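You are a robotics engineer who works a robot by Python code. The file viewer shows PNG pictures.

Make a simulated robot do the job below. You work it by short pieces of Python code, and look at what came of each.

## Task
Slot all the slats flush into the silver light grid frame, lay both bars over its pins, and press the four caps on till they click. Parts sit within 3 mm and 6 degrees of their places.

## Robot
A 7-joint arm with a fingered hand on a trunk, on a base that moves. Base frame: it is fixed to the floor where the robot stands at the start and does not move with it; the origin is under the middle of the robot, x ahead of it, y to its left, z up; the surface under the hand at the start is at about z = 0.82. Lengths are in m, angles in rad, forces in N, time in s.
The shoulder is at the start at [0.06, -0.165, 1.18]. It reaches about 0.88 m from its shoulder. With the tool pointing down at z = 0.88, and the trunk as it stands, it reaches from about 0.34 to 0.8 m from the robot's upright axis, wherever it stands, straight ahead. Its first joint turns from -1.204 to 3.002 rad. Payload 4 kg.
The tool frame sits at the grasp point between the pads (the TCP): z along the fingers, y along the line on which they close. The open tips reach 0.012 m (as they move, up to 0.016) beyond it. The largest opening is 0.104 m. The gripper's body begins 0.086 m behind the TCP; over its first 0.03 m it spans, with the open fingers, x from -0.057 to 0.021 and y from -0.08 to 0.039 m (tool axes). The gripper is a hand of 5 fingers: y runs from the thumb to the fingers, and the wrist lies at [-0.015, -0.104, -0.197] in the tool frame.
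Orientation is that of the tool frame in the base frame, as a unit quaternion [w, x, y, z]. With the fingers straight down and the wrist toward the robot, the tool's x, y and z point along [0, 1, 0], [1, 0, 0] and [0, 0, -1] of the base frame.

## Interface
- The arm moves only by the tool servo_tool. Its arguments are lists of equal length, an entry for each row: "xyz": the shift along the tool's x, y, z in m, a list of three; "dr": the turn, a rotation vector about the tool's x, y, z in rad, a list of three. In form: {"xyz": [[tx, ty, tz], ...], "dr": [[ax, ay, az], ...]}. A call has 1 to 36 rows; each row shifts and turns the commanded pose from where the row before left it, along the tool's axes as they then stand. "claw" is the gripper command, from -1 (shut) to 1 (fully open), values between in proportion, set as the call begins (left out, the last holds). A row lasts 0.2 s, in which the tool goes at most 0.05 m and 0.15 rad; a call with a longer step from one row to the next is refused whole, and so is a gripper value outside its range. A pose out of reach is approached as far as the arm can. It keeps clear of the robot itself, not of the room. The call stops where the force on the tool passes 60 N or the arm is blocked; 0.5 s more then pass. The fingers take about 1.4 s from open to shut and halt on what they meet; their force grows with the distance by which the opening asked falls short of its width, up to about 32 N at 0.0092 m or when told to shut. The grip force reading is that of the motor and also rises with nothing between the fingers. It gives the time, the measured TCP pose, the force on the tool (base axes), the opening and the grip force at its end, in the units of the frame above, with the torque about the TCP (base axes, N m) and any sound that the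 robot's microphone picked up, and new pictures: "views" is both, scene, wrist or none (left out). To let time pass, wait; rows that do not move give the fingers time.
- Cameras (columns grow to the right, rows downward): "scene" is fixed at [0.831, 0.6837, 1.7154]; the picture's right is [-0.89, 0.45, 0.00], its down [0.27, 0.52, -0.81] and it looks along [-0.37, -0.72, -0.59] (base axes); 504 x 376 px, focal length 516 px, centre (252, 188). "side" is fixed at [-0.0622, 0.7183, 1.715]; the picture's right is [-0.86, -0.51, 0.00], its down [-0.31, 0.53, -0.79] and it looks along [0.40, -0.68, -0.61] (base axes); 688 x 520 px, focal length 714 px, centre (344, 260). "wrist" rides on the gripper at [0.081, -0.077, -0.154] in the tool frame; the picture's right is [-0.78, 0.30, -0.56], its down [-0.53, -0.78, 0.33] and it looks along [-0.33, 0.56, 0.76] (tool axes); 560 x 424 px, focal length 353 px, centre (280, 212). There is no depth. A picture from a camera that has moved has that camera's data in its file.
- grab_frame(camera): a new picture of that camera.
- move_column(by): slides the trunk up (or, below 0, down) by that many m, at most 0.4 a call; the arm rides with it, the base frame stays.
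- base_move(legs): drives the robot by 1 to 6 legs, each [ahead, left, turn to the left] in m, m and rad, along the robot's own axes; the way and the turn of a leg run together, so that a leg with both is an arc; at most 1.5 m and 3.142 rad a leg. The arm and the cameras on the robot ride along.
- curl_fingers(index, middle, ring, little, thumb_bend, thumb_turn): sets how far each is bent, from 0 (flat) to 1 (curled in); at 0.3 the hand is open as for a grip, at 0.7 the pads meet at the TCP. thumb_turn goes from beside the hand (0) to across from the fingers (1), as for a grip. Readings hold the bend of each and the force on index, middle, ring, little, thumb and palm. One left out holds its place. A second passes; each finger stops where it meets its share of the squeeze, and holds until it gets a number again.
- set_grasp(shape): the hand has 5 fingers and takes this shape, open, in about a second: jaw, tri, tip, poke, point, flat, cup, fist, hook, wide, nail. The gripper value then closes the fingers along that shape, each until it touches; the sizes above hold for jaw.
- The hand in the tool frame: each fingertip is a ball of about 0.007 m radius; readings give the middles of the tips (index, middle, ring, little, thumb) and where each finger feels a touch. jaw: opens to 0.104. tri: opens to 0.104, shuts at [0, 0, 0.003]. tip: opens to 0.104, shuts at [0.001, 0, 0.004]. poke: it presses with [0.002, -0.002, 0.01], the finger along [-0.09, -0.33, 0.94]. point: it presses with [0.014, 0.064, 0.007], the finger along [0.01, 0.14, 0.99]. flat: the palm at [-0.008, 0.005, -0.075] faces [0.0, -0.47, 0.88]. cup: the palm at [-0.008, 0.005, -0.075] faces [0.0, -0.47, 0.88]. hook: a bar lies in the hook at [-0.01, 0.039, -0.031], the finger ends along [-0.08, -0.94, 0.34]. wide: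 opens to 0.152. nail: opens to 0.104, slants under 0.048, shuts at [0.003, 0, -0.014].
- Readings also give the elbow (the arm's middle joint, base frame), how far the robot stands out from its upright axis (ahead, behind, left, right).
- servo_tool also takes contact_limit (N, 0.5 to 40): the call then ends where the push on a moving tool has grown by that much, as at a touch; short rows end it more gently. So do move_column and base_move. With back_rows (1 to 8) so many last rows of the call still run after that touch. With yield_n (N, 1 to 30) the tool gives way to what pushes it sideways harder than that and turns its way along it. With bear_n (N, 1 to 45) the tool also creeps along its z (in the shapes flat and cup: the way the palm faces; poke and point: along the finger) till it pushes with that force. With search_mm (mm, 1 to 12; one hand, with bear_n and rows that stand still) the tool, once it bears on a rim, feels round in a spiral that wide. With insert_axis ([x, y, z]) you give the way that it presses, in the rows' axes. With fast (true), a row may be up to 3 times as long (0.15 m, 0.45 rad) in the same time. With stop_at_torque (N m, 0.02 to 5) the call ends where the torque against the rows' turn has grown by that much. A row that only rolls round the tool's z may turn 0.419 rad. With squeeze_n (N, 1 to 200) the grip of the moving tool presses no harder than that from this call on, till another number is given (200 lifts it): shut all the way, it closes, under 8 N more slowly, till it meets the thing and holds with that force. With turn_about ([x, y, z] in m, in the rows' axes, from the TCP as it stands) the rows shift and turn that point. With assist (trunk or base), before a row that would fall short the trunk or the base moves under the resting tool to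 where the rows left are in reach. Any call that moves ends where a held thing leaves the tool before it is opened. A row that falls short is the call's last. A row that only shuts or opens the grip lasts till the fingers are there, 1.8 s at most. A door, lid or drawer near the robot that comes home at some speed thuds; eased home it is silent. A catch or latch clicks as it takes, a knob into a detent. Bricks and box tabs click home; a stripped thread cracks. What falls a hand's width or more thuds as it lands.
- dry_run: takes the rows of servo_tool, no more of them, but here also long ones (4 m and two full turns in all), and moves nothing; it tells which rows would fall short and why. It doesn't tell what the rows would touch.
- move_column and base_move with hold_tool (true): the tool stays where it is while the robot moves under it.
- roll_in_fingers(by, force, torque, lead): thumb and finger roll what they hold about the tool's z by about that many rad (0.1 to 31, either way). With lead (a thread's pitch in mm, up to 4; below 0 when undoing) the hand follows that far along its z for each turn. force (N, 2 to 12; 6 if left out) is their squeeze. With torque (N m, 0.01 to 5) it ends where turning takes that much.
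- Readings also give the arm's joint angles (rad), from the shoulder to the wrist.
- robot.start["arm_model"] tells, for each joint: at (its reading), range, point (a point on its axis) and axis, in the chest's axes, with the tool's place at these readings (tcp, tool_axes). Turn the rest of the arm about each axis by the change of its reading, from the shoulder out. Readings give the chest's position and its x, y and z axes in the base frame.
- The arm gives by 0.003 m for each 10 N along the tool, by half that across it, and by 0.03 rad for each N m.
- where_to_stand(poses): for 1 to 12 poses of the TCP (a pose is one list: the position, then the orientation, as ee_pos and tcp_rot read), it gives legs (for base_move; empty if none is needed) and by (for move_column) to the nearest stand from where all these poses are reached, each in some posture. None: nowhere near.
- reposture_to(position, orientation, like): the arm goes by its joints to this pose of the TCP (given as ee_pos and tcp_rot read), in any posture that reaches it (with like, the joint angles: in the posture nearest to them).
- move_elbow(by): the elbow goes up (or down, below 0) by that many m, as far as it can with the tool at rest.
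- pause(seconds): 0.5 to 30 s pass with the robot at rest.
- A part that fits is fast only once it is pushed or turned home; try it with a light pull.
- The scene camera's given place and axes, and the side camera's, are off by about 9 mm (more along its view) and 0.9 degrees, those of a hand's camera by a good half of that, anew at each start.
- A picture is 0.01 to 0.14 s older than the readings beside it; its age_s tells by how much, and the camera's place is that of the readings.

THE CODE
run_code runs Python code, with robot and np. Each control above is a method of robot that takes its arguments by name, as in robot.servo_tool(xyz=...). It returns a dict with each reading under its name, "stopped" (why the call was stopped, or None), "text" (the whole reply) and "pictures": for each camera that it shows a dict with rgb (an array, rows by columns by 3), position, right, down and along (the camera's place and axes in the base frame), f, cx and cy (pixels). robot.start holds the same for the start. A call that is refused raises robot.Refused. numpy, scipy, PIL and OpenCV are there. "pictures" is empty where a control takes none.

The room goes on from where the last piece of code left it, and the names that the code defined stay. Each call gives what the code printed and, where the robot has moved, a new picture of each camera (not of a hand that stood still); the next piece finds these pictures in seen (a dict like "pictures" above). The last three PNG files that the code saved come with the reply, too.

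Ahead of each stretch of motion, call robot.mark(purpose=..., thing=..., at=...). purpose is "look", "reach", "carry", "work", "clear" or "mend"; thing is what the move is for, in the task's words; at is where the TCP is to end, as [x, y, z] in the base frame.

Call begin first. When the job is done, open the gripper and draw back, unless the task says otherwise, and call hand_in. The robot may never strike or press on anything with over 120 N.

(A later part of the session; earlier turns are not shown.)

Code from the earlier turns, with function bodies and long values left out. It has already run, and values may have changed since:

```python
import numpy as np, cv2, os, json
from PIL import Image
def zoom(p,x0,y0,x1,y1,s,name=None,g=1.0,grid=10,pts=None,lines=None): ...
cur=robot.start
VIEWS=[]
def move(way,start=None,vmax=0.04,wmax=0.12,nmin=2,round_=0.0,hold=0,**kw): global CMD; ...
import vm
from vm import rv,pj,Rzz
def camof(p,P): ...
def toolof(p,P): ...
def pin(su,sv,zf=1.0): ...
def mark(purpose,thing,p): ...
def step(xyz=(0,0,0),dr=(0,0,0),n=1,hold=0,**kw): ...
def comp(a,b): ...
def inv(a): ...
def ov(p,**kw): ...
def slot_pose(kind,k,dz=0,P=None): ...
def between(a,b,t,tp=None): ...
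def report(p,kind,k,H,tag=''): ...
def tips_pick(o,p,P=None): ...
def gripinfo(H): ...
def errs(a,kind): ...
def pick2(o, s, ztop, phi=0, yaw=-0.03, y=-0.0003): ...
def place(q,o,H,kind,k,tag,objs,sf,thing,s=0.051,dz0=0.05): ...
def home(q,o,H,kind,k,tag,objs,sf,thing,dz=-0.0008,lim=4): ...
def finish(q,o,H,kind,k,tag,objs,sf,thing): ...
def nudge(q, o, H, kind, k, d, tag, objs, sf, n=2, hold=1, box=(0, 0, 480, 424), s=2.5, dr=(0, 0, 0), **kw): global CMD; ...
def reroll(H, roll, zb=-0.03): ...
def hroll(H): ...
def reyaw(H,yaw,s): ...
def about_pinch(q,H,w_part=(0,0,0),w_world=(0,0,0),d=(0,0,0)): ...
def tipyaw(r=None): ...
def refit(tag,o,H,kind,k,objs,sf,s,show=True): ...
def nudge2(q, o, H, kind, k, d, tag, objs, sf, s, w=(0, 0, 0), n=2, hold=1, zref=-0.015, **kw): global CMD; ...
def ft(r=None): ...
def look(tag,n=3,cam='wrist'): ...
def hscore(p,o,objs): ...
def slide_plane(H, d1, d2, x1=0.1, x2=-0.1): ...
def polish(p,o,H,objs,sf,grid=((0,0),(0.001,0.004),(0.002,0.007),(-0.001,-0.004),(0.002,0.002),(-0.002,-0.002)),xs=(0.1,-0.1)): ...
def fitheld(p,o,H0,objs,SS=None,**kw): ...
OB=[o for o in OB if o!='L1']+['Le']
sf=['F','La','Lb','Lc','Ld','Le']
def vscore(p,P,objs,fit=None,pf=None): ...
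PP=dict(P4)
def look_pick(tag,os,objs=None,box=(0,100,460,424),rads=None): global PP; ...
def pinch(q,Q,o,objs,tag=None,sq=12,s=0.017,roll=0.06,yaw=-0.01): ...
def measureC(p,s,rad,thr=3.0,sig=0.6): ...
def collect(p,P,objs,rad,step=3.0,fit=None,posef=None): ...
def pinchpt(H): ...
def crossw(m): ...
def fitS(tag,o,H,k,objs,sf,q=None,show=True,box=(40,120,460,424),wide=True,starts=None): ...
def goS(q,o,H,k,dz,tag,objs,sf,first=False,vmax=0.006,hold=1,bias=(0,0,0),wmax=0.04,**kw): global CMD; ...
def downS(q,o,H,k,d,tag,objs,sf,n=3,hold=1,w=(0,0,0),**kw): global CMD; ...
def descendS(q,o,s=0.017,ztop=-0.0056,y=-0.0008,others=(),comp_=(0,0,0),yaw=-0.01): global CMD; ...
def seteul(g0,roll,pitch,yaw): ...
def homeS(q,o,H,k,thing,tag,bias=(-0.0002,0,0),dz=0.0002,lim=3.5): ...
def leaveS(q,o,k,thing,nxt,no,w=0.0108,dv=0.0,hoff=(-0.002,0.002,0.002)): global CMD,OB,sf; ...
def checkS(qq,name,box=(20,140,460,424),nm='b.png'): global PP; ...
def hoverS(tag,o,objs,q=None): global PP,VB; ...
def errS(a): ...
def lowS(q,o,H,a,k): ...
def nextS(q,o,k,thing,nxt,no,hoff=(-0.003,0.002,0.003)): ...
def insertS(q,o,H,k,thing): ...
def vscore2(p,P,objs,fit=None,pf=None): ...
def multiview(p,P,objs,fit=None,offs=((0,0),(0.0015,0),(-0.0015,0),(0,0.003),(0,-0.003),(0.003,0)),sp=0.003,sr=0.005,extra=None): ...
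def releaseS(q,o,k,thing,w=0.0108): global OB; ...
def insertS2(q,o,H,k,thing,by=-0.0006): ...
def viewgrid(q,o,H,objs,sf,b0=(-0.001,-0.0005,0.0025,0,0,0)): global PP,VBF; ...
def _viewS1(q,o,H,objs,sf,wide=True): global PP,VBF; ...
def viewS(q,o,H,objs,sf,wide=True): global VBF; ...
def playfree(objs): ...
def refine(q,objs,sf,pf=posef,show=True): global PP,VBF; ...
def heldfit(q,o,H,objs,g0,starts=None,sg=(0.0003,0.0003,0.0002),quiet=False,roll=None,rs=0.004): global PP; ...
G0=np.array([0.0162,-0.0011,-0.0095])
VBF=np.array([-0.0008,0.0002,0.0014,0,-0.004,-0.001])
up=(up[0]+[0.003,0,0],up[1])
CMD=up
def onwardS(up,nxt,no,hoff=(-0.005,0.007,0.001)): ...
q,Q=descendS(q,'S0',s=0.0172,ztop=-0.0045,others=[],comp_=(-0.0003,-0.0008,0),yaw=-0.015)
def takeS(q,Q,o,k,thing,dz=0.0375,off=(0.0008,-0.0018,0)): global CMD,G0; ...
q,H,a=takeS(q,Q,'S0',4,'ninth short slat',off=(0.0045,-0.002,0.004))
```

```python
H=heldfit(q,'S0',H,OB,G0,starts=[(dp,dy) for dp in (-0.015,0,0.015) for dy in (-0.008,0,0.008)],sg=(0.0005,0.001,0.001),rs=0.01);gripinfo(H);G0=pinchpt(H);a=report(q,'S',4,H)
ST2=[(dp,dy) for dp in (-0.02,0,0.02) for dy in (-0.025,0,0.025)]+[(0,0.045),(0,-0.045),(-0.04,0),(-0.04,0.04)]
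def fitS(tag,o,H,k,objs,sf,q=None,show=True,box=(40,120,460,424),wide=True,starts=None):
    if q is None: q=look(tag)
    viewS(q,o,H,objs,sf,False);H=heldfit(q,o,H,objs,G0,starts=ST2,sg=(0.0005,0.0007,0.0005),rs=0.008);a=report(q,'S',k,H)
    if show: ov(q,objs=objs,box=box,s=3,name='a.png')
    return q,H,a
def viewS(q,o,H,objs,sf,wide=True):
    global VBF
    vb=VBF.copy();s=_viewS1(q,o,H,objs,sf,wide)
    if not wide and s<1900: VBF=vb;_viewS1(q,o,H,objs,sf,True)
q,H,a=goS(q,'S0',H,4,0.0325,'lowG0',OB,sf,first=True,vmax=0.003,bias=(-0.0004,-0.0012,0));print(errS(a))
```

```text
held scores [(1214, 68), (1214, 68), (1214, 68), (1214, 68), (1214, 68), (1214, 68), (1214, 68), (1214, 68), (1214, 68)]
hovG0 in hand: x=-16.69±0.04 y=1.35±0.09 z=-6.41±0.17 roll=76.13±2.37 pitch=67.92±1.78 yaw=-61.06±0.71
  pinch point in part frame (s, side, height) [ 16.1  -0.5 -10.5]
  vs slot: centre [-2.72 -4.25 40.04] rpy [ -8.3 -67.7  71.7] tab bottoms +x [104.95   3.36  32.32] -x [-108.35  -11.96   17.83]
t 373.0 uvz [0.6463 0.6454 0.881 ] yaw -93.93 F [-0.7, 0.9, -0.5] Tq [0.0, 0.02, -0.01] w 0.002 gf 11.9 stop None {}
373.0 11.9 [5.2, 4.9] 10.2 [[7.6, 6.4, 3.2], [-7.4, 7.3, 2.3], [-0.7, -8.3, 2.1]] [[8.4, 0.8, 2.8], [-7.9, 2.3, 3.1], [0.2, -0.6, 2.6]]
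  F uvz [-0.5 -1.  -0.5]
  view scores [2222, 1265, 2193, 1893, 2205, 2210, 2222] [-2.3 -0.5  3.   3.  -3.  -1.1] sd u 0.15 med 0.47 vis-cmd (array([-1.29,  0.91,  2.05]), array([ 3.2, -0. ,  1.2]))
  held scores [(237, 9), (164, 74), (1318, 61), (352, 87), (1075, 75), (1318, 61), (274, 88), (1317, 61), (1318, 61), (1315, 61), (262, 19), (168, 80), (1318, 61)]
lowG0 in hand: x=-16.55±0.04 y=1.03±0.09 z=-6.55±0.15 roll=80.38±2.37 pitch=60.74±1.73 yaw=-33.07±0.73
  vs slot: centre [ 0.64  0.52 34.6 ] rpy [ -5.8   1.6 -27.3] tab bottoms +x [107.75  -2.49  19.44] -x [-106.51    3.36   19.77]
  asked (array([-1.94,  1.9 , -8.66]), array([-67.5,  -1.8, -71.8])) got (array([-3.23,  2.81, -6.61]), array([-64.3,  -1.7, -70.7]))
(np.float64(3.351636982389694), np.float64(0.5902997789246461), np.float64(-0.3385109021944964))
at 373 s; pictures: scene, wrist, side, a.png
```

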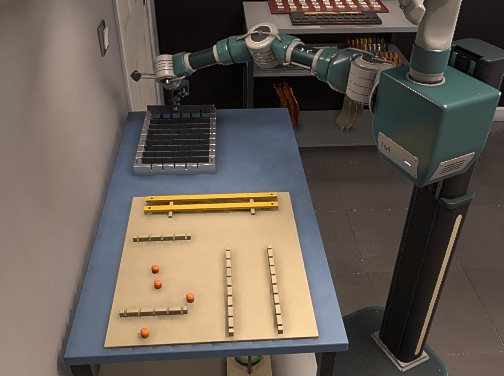

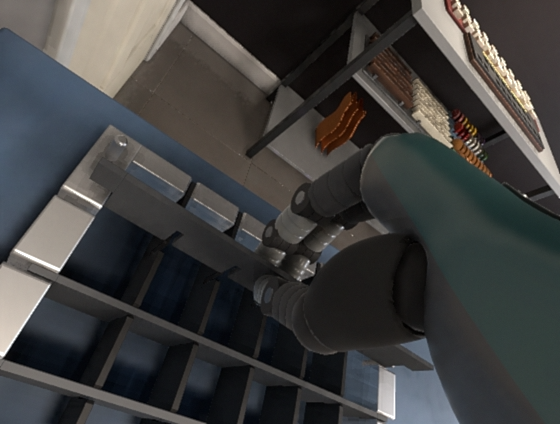

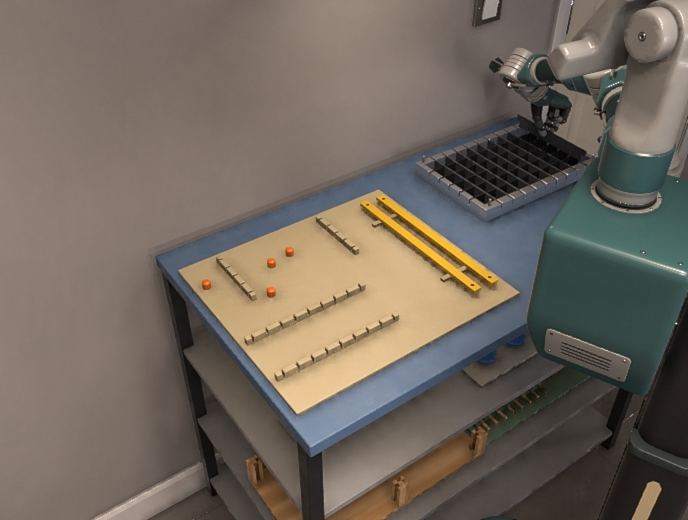

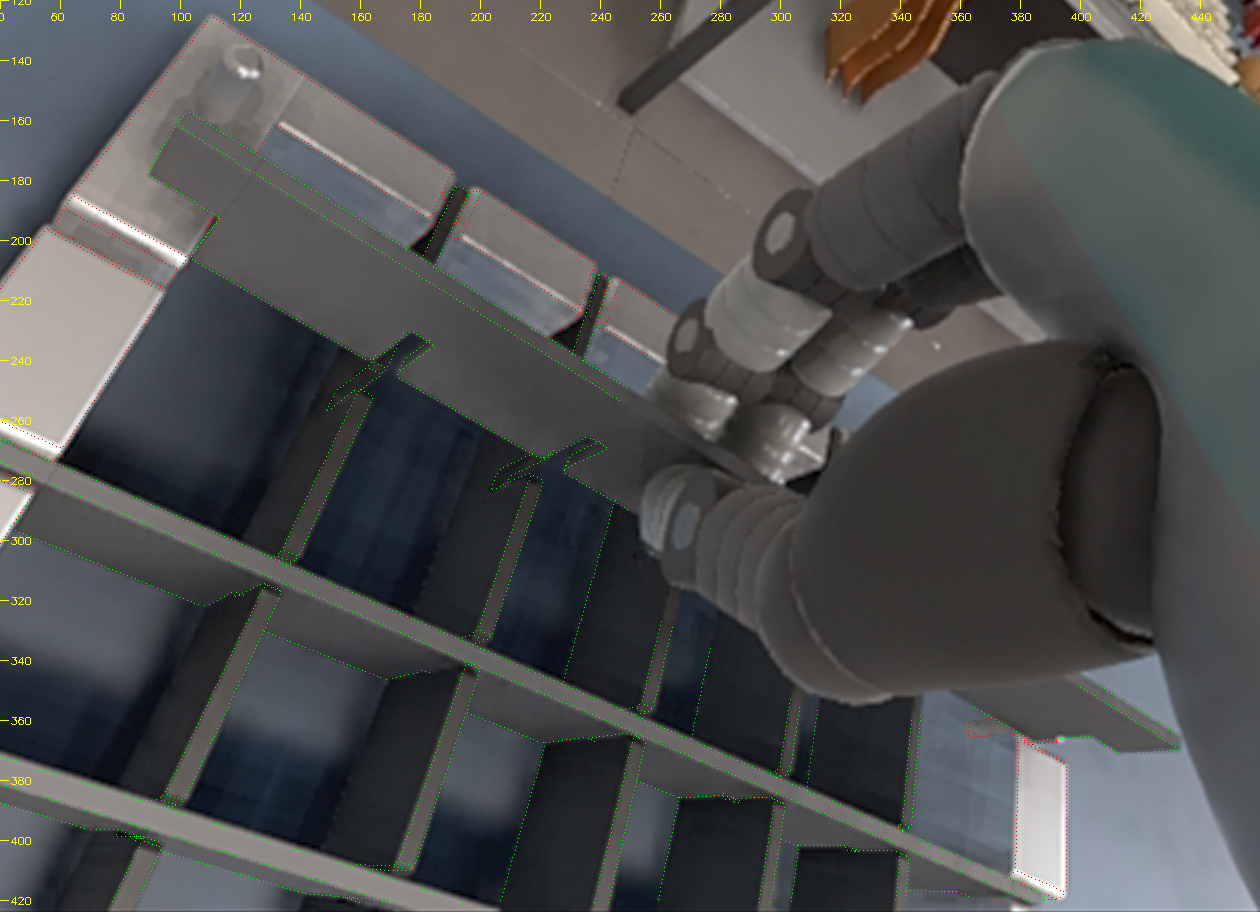

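```python
q,H,a,ok=insertS2(q,'S0',H,4,'ninth short slat',by=-0.0002);print(ok)
```

```text
t 375.1 uvz [0.6454 0.6454 0.8657] yaw -92.54 F [-0.1, -0.4, -0.1] Tq [-0.01, -0.04, -0.01] w 0.0009 gf 12.0 stop None {}
375.1 12.0 [4.7, 4.9] 9.7 [[7.7, 6.2, 4.8], [-8.5, 6.1, 3.7], [-0.7, -8.3, 2.1]] [[8.6, 2.2, 2.9], [-7.8, 1.0, 3.3], [0.9, -1.6, 3.7]]
  F uvz [ 0.4  0.1 -0.1]
  view scores [604, 2112, 953, 754, 994, 1911, 1945] [-0.2 -1.   2.5  3.6 -2.5  1.4] sd u 0.13 med 0.41 vis-cmd (array([0.25, 0.14, 0.66]), array([-2.1,  1.2, -5.7]))
  held scores [(262, 29), (409, 71), (247, -1), (267, 28), (327, 109), (900, 94), (307, 106), (283, 98), (896, 96), (1348, 32), (131, 55), (347, 32), (1348, 32)]
mouthG0 in hand: x=-16.35±0.04 y=0.34±0.08 z=-6.82±0.14 roll=103.63±2.35 pitch=31.50±1.53 yaw=19.59±0.70
  vs slot: centre [ 0.42  0.42 19.1 ] rpy [ 15.3  28.3 -60.7] tab bottoms +x [106.95  -5.82   1.08] -x [-106.91    7.17    7.14]
  asked (array([  0.22,  -0.59, -16.4 ]), array([-0.1, -0. , 27.3])) got (array([  0.47,  -0.46, -15.74]), array([-2.1,  1.2, 21.5]))
(np.float64(7.164510592083476), np.float64(-0.3943132161764939), np.float64(-6.050103212921603))
False
at 375 s; pictures: scene, wrist, side, a.png
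```

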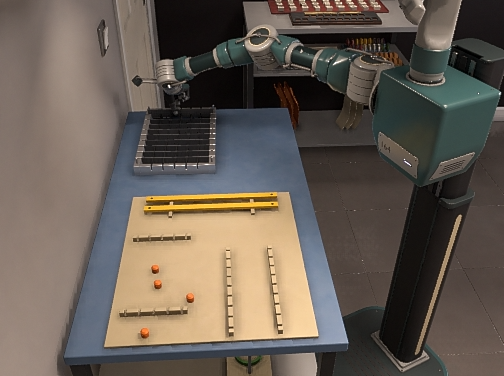

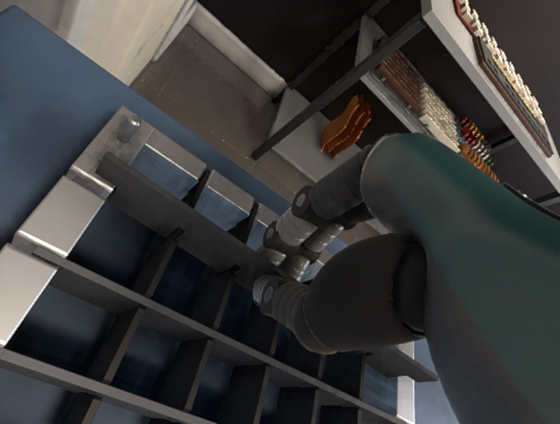

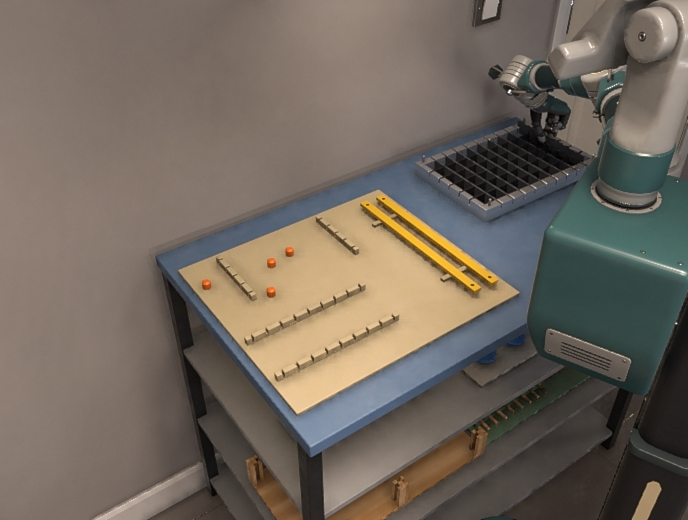

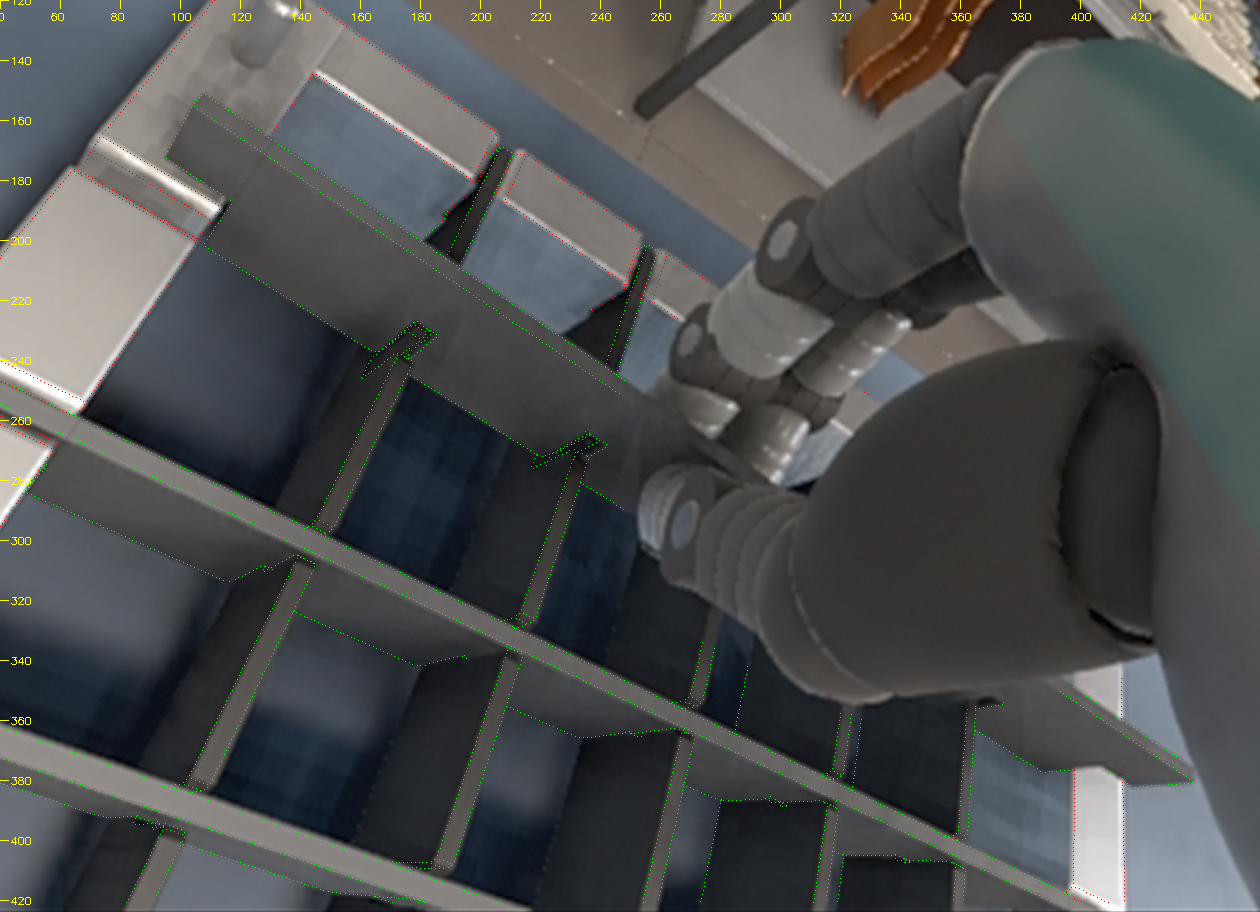

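```python
q,H,a=goS(q,'S0',H,4,0.018,'mouthG0b',OB,sf,first=False,vmax=0.003,wmax=0.035,bias=(0.0,-0.0002,0));e=errS(a);print(e)
if not cur['stopped'] and e[0]<1.3 and abs(e[1])<0.9 and abs(e[2])<4:
    q,H,a=homeS(q,'S0',H,4,'ninth short slat','homeG0',bias=(0.0001,-0.0002,0),dz=0.0015,lim=4.5);print(errS(a))
```

```text
t 376.4 uvz [0.6445 0.6455 0.8643] yaw -88.94 F [1.1, -0.4, 0.7] Tq [0.02, 0.0, -0.03] w 0.0 gf 12.0 stop None {}
376.4 12.0 [5.0, 4.7] 9.6 [[7.7, 6.6, 4.1], [-8.5, 6.1, 3.7], [1.6, -7.2, 2.6]] [[8.2, 2.2, 2.9], [-7.4, 0.8, 2.7], [-0.3, -1.7, 2.7]]
  F uvz [-0.1  1.2  0.7]
  view scores [1120, 1406, 2057, 659, 563, 1564, 1011] [-3.2 -0.6  1.9  2.4 -3.6 -1.2] sd u 0.13 med 0.46 vis-cmd (array([-0.36, -0.26, -0.42]), array([ 2.7, -1. ,  3.2]))
  held scores [(308, -10), (667, 20), (1403, 10), (341, 14), (647, 21), (1403, 10), (203, 54), (996, 40), (1403, 10), (435, 31), (283, 18), (211, -10), (1403, 10)]
mouthG0b in hand: x=-16.01±0.04 y=-0.49±0.08 z=-7.09±0.14 roll=100.56±2.33 pitch=10.27±1.53 yaw=55.85±0.72
  vs slot: centre [ 0.05  0.74 17.71] rpy [ 10.3  15.2 -34.8] tab bottoms +x [106.92  -2.83   1.08] -x [-107.27    4.63    4.34]
  asked (array([-0.11, -0.18, -0.65]), array([28.1, -1.2, 60.7])) got (array([-0.47, -0.43, -1.07]), array([30.8, -2.1, 63.9]))
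(np.float64(4.625759743217), np.float64(-0.39500883131634995), np.float64(-3.254336060170249))
at 376 s; pictures: scene, wrist, side, a.png
```

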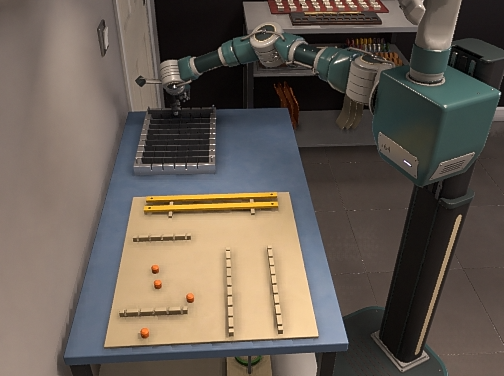

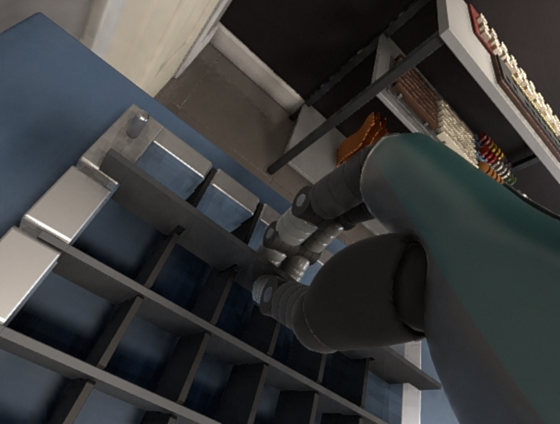

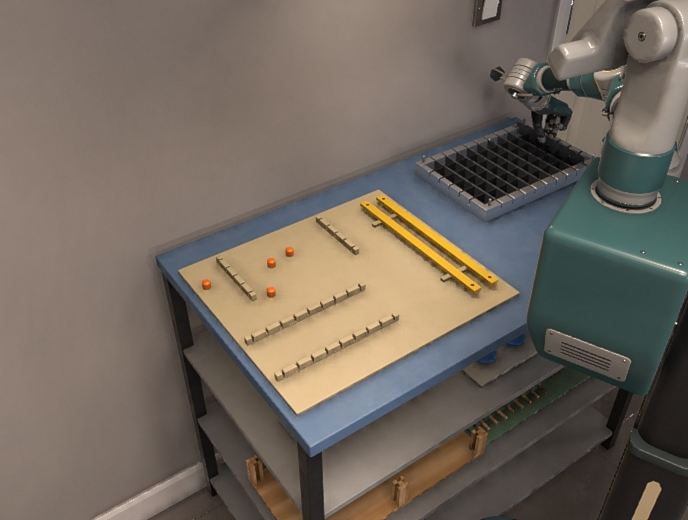

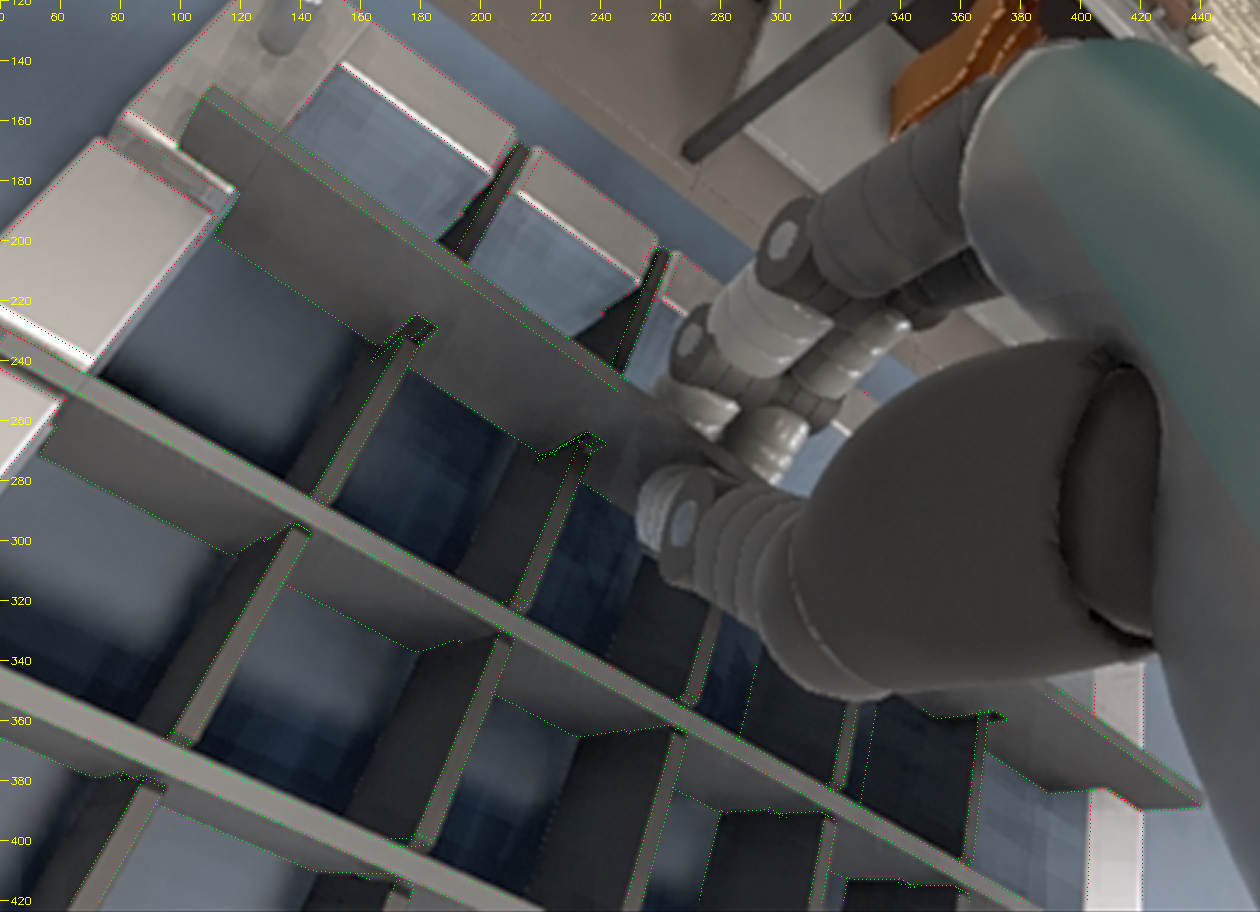

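```python
q,H,a=downS(q,'S0',H,4,(0.0002,-0.0005,0.001),'mouthG0c',OB,sf,n=2,hold=1,w=(0,-0.008,0.028));print(errS(a))
```

```text
t 377.2 uvz [0.6468 0.6454 0.8655] yaw -87.46 F [0.5, -0.6, -0.2] Tq [-0.02, -0.03, 0.0] w 0.0 gf 12.4 stop None {}
377.2 12.4 [4.6, 4.9] 9.8 [[7.6, 5.8, 3.7], [-8.5, 6.1, 3.7], [0.7, -7.0, 2.9]] [[7.4, 2.4, 2.7], [-7.7, 1.1, 3.6], [-0.1, -1.3, 3.2]]
  F uvz [ 0.3  0.7 -0.2]
  view scores [1984, 1987, 926, 1526, 1320, 1872, 1984] [-1.2 -0.5  1.7  3.2 -4.  -2.9] sd u 0.13 med 0.51 vis-cmd (array([ 0.6 , -0.26,  0.5 ]), array([-0.9,  0.5, -2.3]))
  held scores [(883, -7), (1371, 16), (480, 23), (1371, 16), (1371, 16), (302, 47), (1371, 16), (484, 39), (283, 40), (230, 16), (714, 21), (1370, 16), (467, -3)]
mouthG0c in hand: x=-16.19±0.04 y=-0.42±0.08 z=-6.96±0.14 roll=93.75±2.28 pitch=16.31±1.51 yaw=43.02±0.71
  vs slot: centre [-0.29 -0.42 19.11] rpy [4.4 3.3 4.2] tab bottoms +x [1.0683e+02 1.0000e-01 3.7600e+00] -x [-107.5    -0.8     4.46]
  asked (array([0.05, 0.16, 1.13]), array([ 7.9, -0.1, 28. ])) got (array([ 0.65, -0.1 ,  1.63]), array([ 7. ,  0.4, 25.7]))
(np.float64(0.8009028150180056), np.float64(-0.38389039523124563), np.float64(-0.7005076348107868))
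at 377 s; pictures: scene, wrist, side, a.png
```

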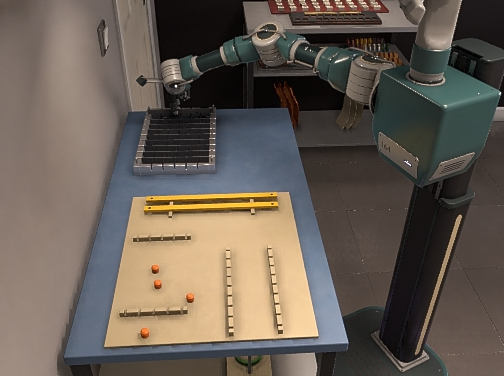

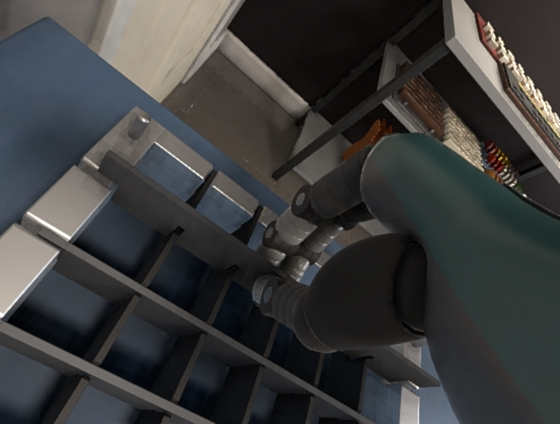

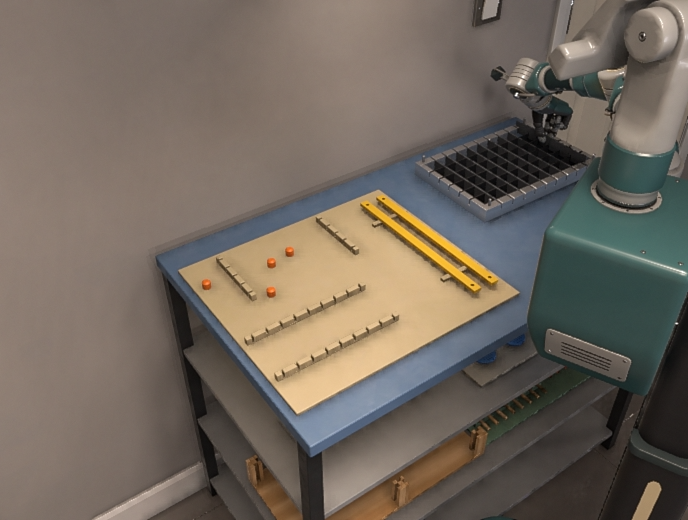

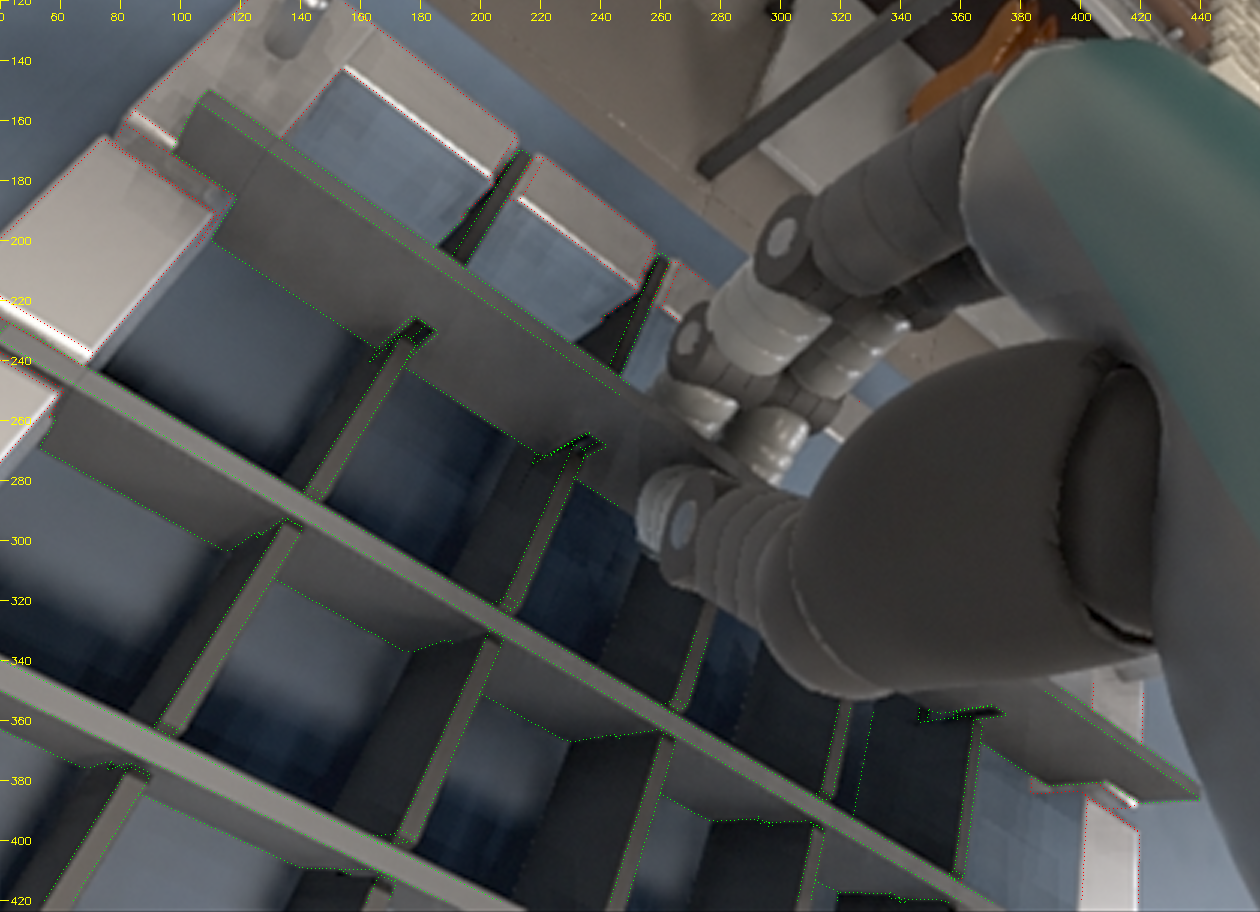

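```python
mark('work','ninth short slat',comp(slot_pose('S',4,0.0),inv(H))[0])
q,H,a=downS(q,'S0',H,4,(0.0004,0.0001,-0.0172),'homeG0',OB,sf,n=4,hold=1,contact_limit=4.5);print(errS(a))
```

```text
t 378.5 uvz [0.6463 0.6464 0.8494] yaw -87.56 F [0.0, -0.7, -0.5] Tq [0.01, -0.01, 0.02] w 0.0 gf 11.7 stop None {}
378.5 11.7 [4.8, 4.9] 10.2 [[7.6, 5.8, 3.7], [-8.5, 6.1, 3.7], [0.7, -7.0, 2.9]] [[8.2, 1.6, 3.1], [-7.7, 0.7, 3.5], [-0.7, -1.8, 3.1]]
  F uvz [ 0.6  0.3 -0.5]
  view scores [2437, 2317, 1066, 1278, 1471, 2437, 2178] [-1.4 -0.4  1.   0.9 -3.4 -0.6] sd u 0.10 med 0.48 vis-cmd (array([-0.05,  0.7 ,  0.47]), array([-2.8,  0.4,  1.9]))
  held scores [(625, 14), (981, 9), (982, 9), (661, 15), (982, 9), (308, 20), (753, 25), (981, 9), (311, 64), (274, 21), (348, 21), (952, 8), (282, 1)]
homeG0 in hand: x=-16.25±0.08 y=-0.92±0.13 z=-7.56±0.23 roll=82.15±2.88 pitch=8.91±2.35 yaw=44.76±1.21
  vs slot: centre [0.76 0.26 2.98] rpy [-6.9 13.3  3.7] tab bottoms +x [107.72   0.55 -13.44] -x [-106.6    -0.24  -10.6 ]
  asked (array([ -0.06,   0.42, -17.2 ]), array([0., 0., 0.])) got (array([ -0.12,   1.12, -16.73]), array([-2.8,  0.4,  1.9]))
(np.float64(0.5518890108471283), np.float64(0.36325330137333844), np.float64(-2.836204123761862))
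at 379 s; pictures: scene, wrist, side, a.png
```

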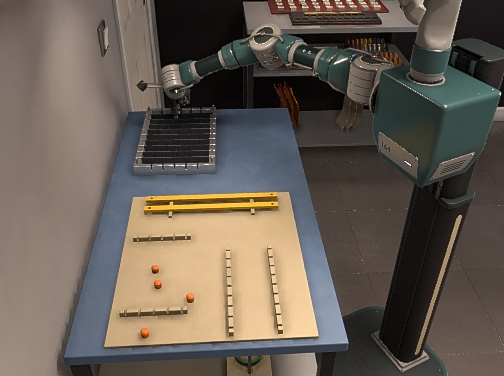

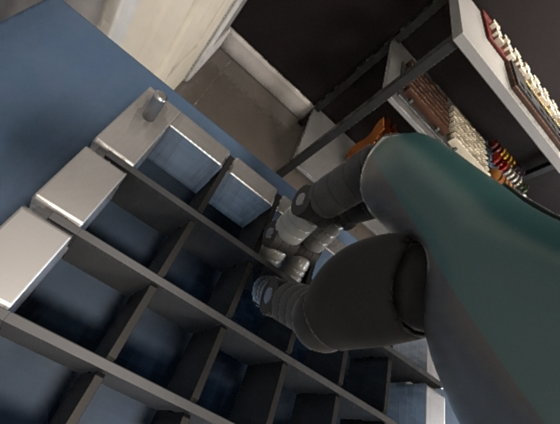

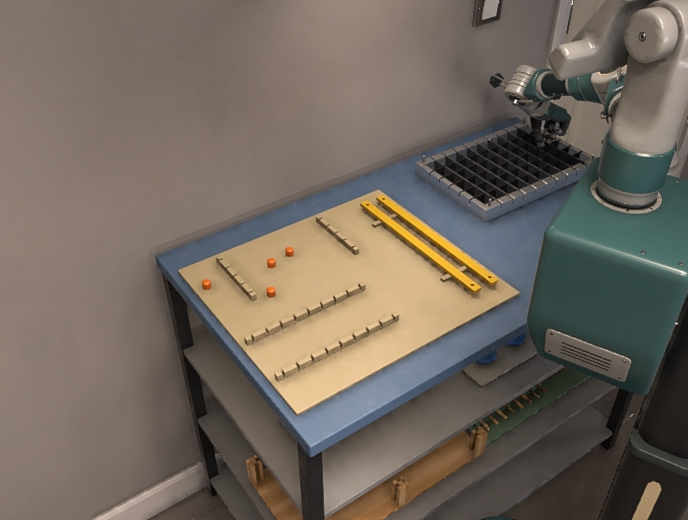

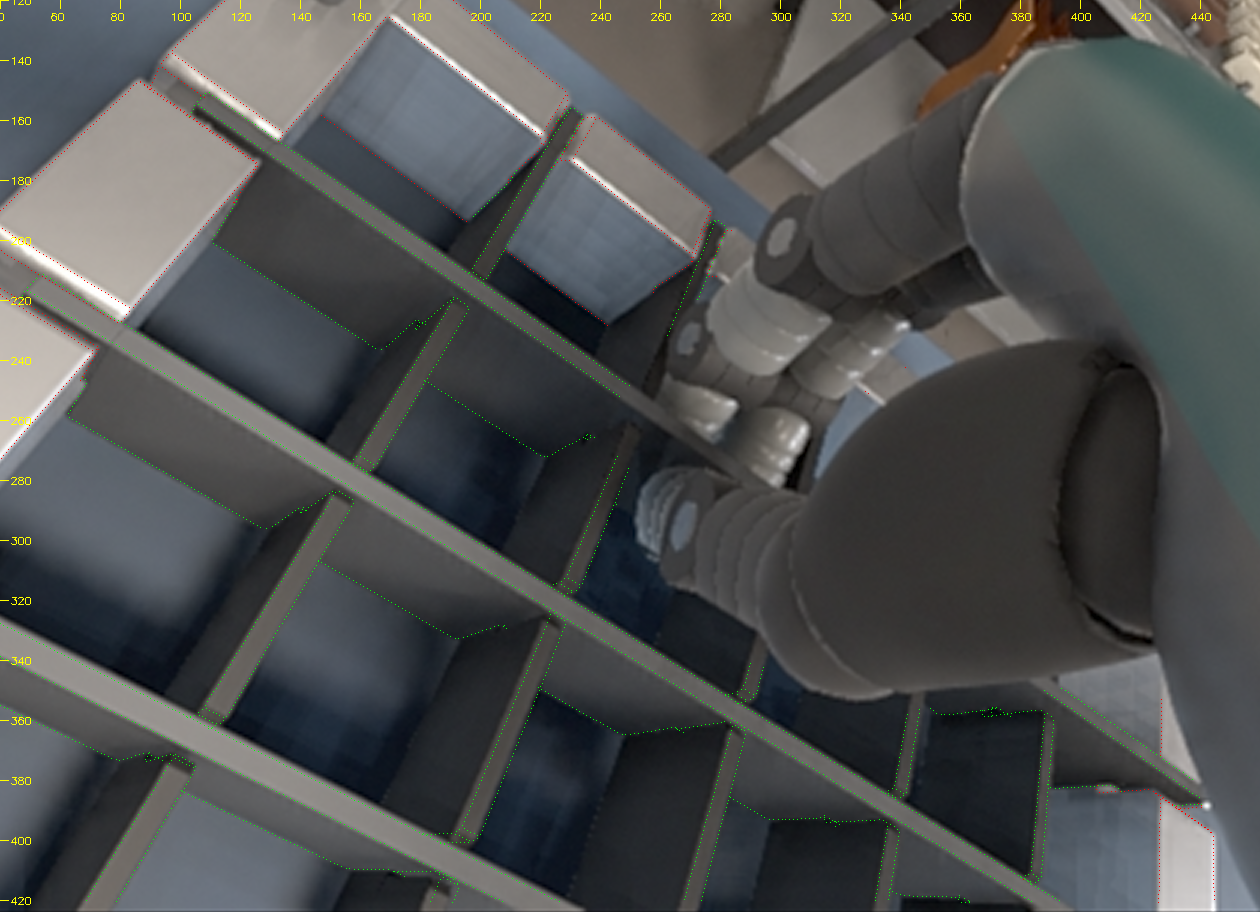

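```python
r,qq,up=releaseS(q,'S0',4,'ninth short slat',w=0.0092)
```

```text
t 379.8 uvz [0.6463 0.6465 0.8495] yaw -87.56 F [0.1, -0.2, -0.1] Tq [0.0, 0.0, 0.0] w 0.0083 gf 0.1 stop None {}
379.8 0.1 [0.0, 0.0] 0.1 [[6.9, 12.2, 4.1], [-8.2, 10.4, 2.9], [-0.2, -11.1, 2.7]] 
t 381.3 uvz [0.6458 0.646  0.8886] yaw -87.56 F [-0.4, 0.4, -0.9] Tq [-0.05, 0.04, 0.0] w 0.0098 gf 0.0 stop None {}
   Sf8 top edge offset px (+ = higher) at 0.06 0.12 0.46 106
   Sf8 top edge offset px (+ = higher) at 0.02 0.06 0.36 70
   Sf8 top edge offset px (+ = higher) at -0.12 -0.02 -0.12 42
at 381 s; pictures: scene, wrist, side, c.png
```

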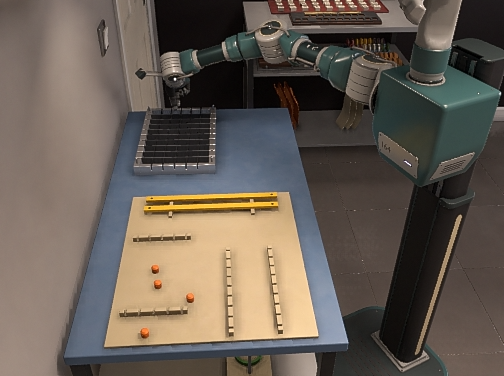

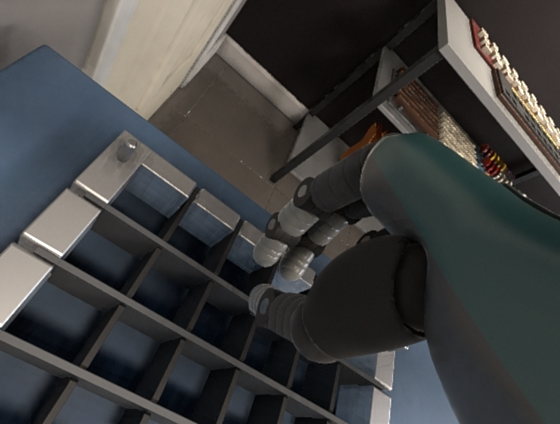

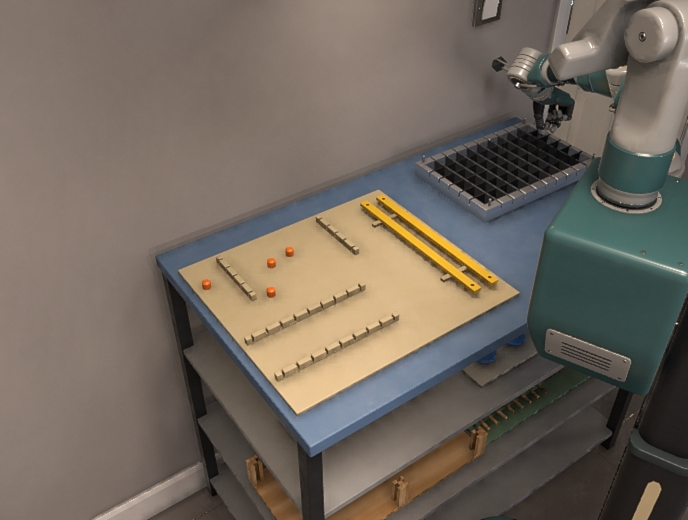

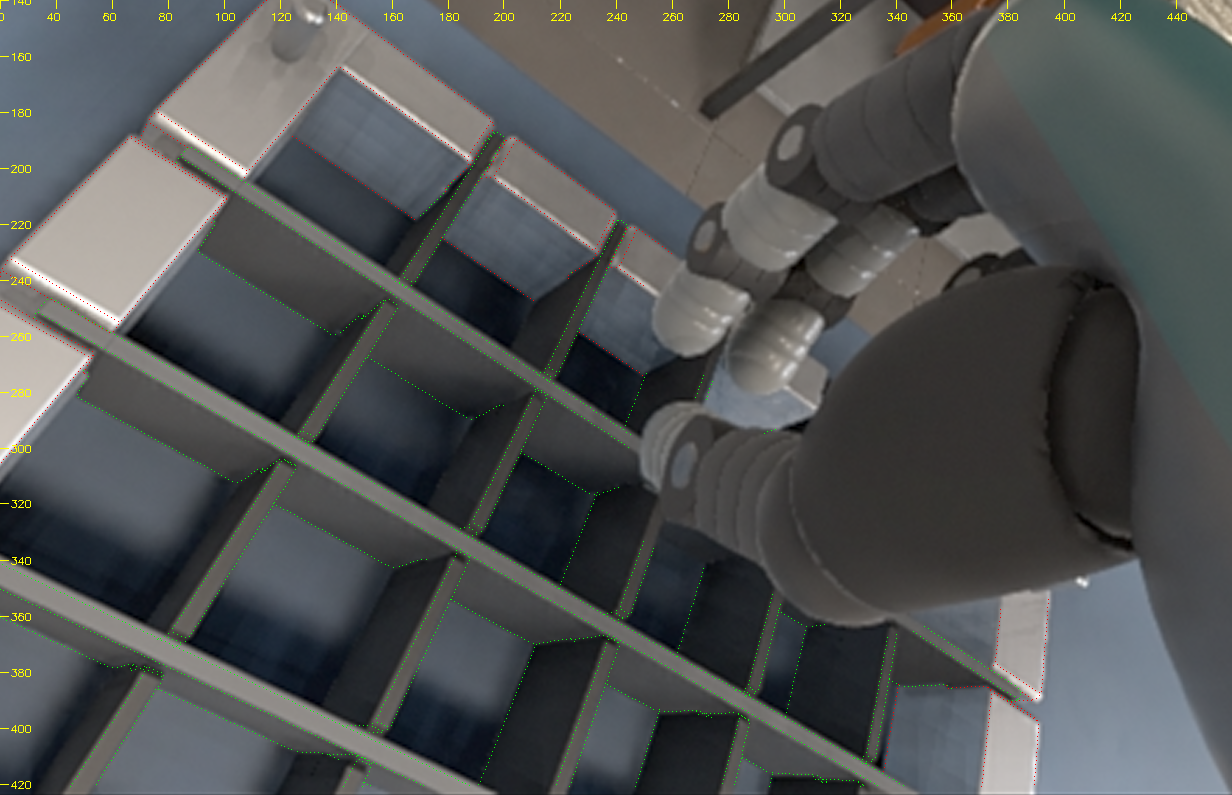

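```python
VT={v['tag']:v for v in VIEWS}
def circ(c,X,R,r,n=60):
    th=np.linspace(0,2*np.pi,n,endpoint=False);return pj(c,X+(np.c_[np.cos(th),np.sin(th),0*th]*r)@R.T)
def pinshot(v,su,sv,P,rad=22,s=7,rs=((0,0.003),(0.013,0.003),(0.016,0.0018))):
    c=camof(v,P);F=vm.opose('F',P);X=lambda z:F[0]+F[1]@[su*P['pu'],sv*P['pv'],z]
    m=pj(c,X(0.008));Hh,Ww=v['rgb'].shape[:2]
    if not(rad<m[0]<Ww-rad and rad<m[1]<Hh-rad) or ((X(0)-c[0])@c[1])[2]<0.05: return None
    x0,y0=int(m[0])-rad,int(m[1])-rad
    a=zoom(v,x0,y0,x0+2*rad,y0+2*rad,s,None,0.8,grid=1000)
    for z,r in rs:
        for u in circ(c,X(z),F[1],r,40):
            i=((u-[x0,y0])*s).astype(int)
            if 0<=i[0]<a.shape[1] and 0<=i[1]<a.shape[0]: a[i[1],i[0]]=(255,0,0)
    return a,m
ims=[];lab=[]
for v in VIEWS:
    if v.get('cam')!='wrist' or f"{v['tag']}.0" not in PP: continue
    for su in(-1,1):
        for sv in(-1,1):
            r_=pinshot(v,su,sv,PP)
            if r_ is None: continue
            a_,m=r_
            if 'mask' in v and v['mask'][int(m[1]),int(m[0])]: continue
            c=camof(v,PP);d=np.linalg.norm(pin(su,sv)(PP)-c[0])
            if d<0.30: lab.append((v['tag'],su,sv,round(d,3),np.round(m)));ims.append(a_)
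for i,l in enumerate(lab): print(i,l)
```

```text
0 ('drop0', -1, -1, np.float64(0.251), array([258., 363.]))
1 ('preflip', -1, 1, np.float64(0.242), array([407.,  39.]))
2 ('under', -1, -1, np.float64(0.243), array([395., 385.]))
3 ('settled2', -1, -1, np.float64(0.255), array([375., 368.]))
4 ('under2', -1, -1, np.float64(0.252), array([382., 373.]))
5 ('hovF1', -1, 1, np.float64(0.293), array([165.,  50.]))
6 ('lowF10', -1, 1, np.float64(0.277), array([173.,  28.]))
7 ('hovF2', -1, 1, np.float64(0.261), array([149.,  64.]))
8 ('lowF2', -1, 1, np.float64(0.255), array([168.,  56.]))
9 ('mouthF2', -1, 1, np.float64(0.245), array([181.,  33.]))
10 ('mouthF2b', -1, 1, np.float64(0.245), array([181.,  33.]))
11 ('mouthF3', -1, 1, np.float64(0.244), array([176.,  31.]))
12 ('mouthF4', -1, 1, np.float64(0.238), array([169.,  29.]))
13 ('hovF6', -1, 1, np.float64(0.24), array([127.,  95.]))
14 ('lowF6', -1, 1, np.float64(0.233), array([154.,  78.]))
15 ('lowF6b', -1, 1, np.float64(0.229), array([154.,  78.]))
16 ('lowF6c', -1, 1, np.float64(0.23), array([154.,  79.]))
17 ('lowF6d', -1, 1, np.float64(0.226), array([146.,  76.]))
18 ('lowF6e', -1, 1, np.float64(0.213), array([142.,  54.]))
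19 ('lowF6f', -1, 1, np.float64(0.212), array([148.,  45.]))
20 ('mouthF6', -1, 1, np.float64(0.209), array([150.,  42.]))
21 ('mouthF7', -1, 1, np.float64(0.21), array([156.,  42.]))
22 ('mouthF8', -1, 1, np.float64(0.211), array([158.,  38.]))
23 ('mouthF9', -1, 1, np.float64(0.208), array([158.,  38.]))
24 ('mouthF10', -1, 1, np.float64(0.206), array([158.,  35.]))
25 ('homeF6', -1, 1, np.float64(0.201), array([166.,  23.]))
26 ('homeF7', -1, 1, np.float64(0.2), array([164.,  22.]))
27 ('hovF11', -1, 1, np.float64(0.219), array([32., 98.]))
28 ('lowF11', -1, 1, np.float64(0.211), array([33., 62.]))
29 ('mouthF11', -1, 1, np.float64(0.197), array([35., 37.]))
30 ('afterbase1', -1, 1, np.float64(0.23), array([231., 225.]))
31 ('hovG8', -1, 1, np.float64(0.169), array([ 54., 245.]))
32 ('lowG8', -1, 1, np.float64(0.157), array([ 58., 244.]))
33 ('mouthG8', -1, 1, np.float64(0.145), array([ 58., 232.]))
34 ('mouthG8b', -1, 1, np.float64(0.149), array([ 54., 241.]))
35 ('mouthG8c', -1, 1, np.float64(0.145), array([ 60., 230.]))
36 ('homeG8', -1, 1, np.float64(0.139), array([ 61., 224.]))
37 ('homeG8b', -1, 1, np.float64(0.135), array([ 61., 221.]))
38 ('homeG8c', -1, 1, np.float64(0.129), array([ 66., 209.]))
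39 ('hovG4', 1, 1, np.float64(0.293), array([212.,  29.]))
40 ('lowG4', 1, 1, np.float64(0.286), array([197.,  28.]))
41 ('hovG3', 1, 1, np.float64(0.268), array([202.,  59.]))
42 ('lowG3', 1, 1, np.float64(0.258), array([197.,  48.]))
43 ('mouthG3', 1, 1, np.float64(0.248), array([202.,  32.]))
44 ('mouthG3b', 1, 1, np.float64(0.25), array([207.,  32.]))
45 ('hovG2', 1, 1, np.float64(0.234), array([185.,  76.]))
46 ('lowG2', 1, 1, np.float64(0.231), array([184.,  72.]))
47 ('lowG2b', 1, 1, np.float64(0.234), array([189.,  78.]))
48 ('mouthG2', 1, 1, np.float64(0.228), array([198.,  63.]))
49 ('mouthG2b', 1, 1, np.float64(0.225), array([191.,  59.]))
50 ('homeG2', 1, 1, np.float64(0.218), array([200.,  46.]))
51 ('homeG2b', 1, 1, np.float64(0.221), array([204.,  47.]))
52 ('homeG2c', 1, 1, np.float64(0.22), array([204.,  47.]))
53 ('homeG2d', 1, 1, np.float64(0.219), array([204.,  49.]))
54 ('homeG2e', 1, 1, np.float64(0.217), array([207.,  44.]))
55 ('hovG1', 1, 1, np.float64(0.214), array([152., 108.]))
56 ('lowG1', 1, 1, np.float64(0.212), array([151., 116.]))
57 ('lowG1b', 1, 1, np.float64(0.206), array([150., 108.]))
58 ('mouthG1', 1, 1, np.float64(0.2), array([164.,  94.]))
59 ('homeG1', 1, 1, np.float64(0.19), array([185.,  65.]))
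60 ('hovG0', 1, 1, np.float64(0.196), array([114., 159.]))
61 ('lowG0', 1, 1, np.float64(0.184), array([116., 150.]))
62 ('mouthG0', 1, 1, np.float64(0.172), array([129., 131.]))
63 ('mouthG0b', 1, 1, np.float64(0.178), array([138., 127.]))
64 ('mouthG0c', 1, 1, np.float64(0.181), array([139., 128.]))
65 ('homeG0', 1, 1, np.float64(0.168), array([154., 109.]))
at 381 s; pictures: none, as the robot has not moved
```

```python
def sheet(ims,nc,name):
    h,w=ims[0].shape[:2];nr=-(-len(ims)//nc);A=np.zeros((nr*h,nc*w,3),np.uint8)
    for i,a in enumerate(ims): A[(i//nc)*h:(i//nc)*h+a.shape[0],(i%nc)*w:(i%nc)*w+a.shape[1]]=a
    Image.fromarray(A).save(name)
sel=[31,33,36,38,65,62,58,61,20,29,2,4]
sheet([pinshot(VT[lab[i][0]],lab[i][1],lab[i][2],PP,rad=22,s=8)[0] for i in sel],4,'a.png')
```

```text
at 381 s; pictures: a.png
```

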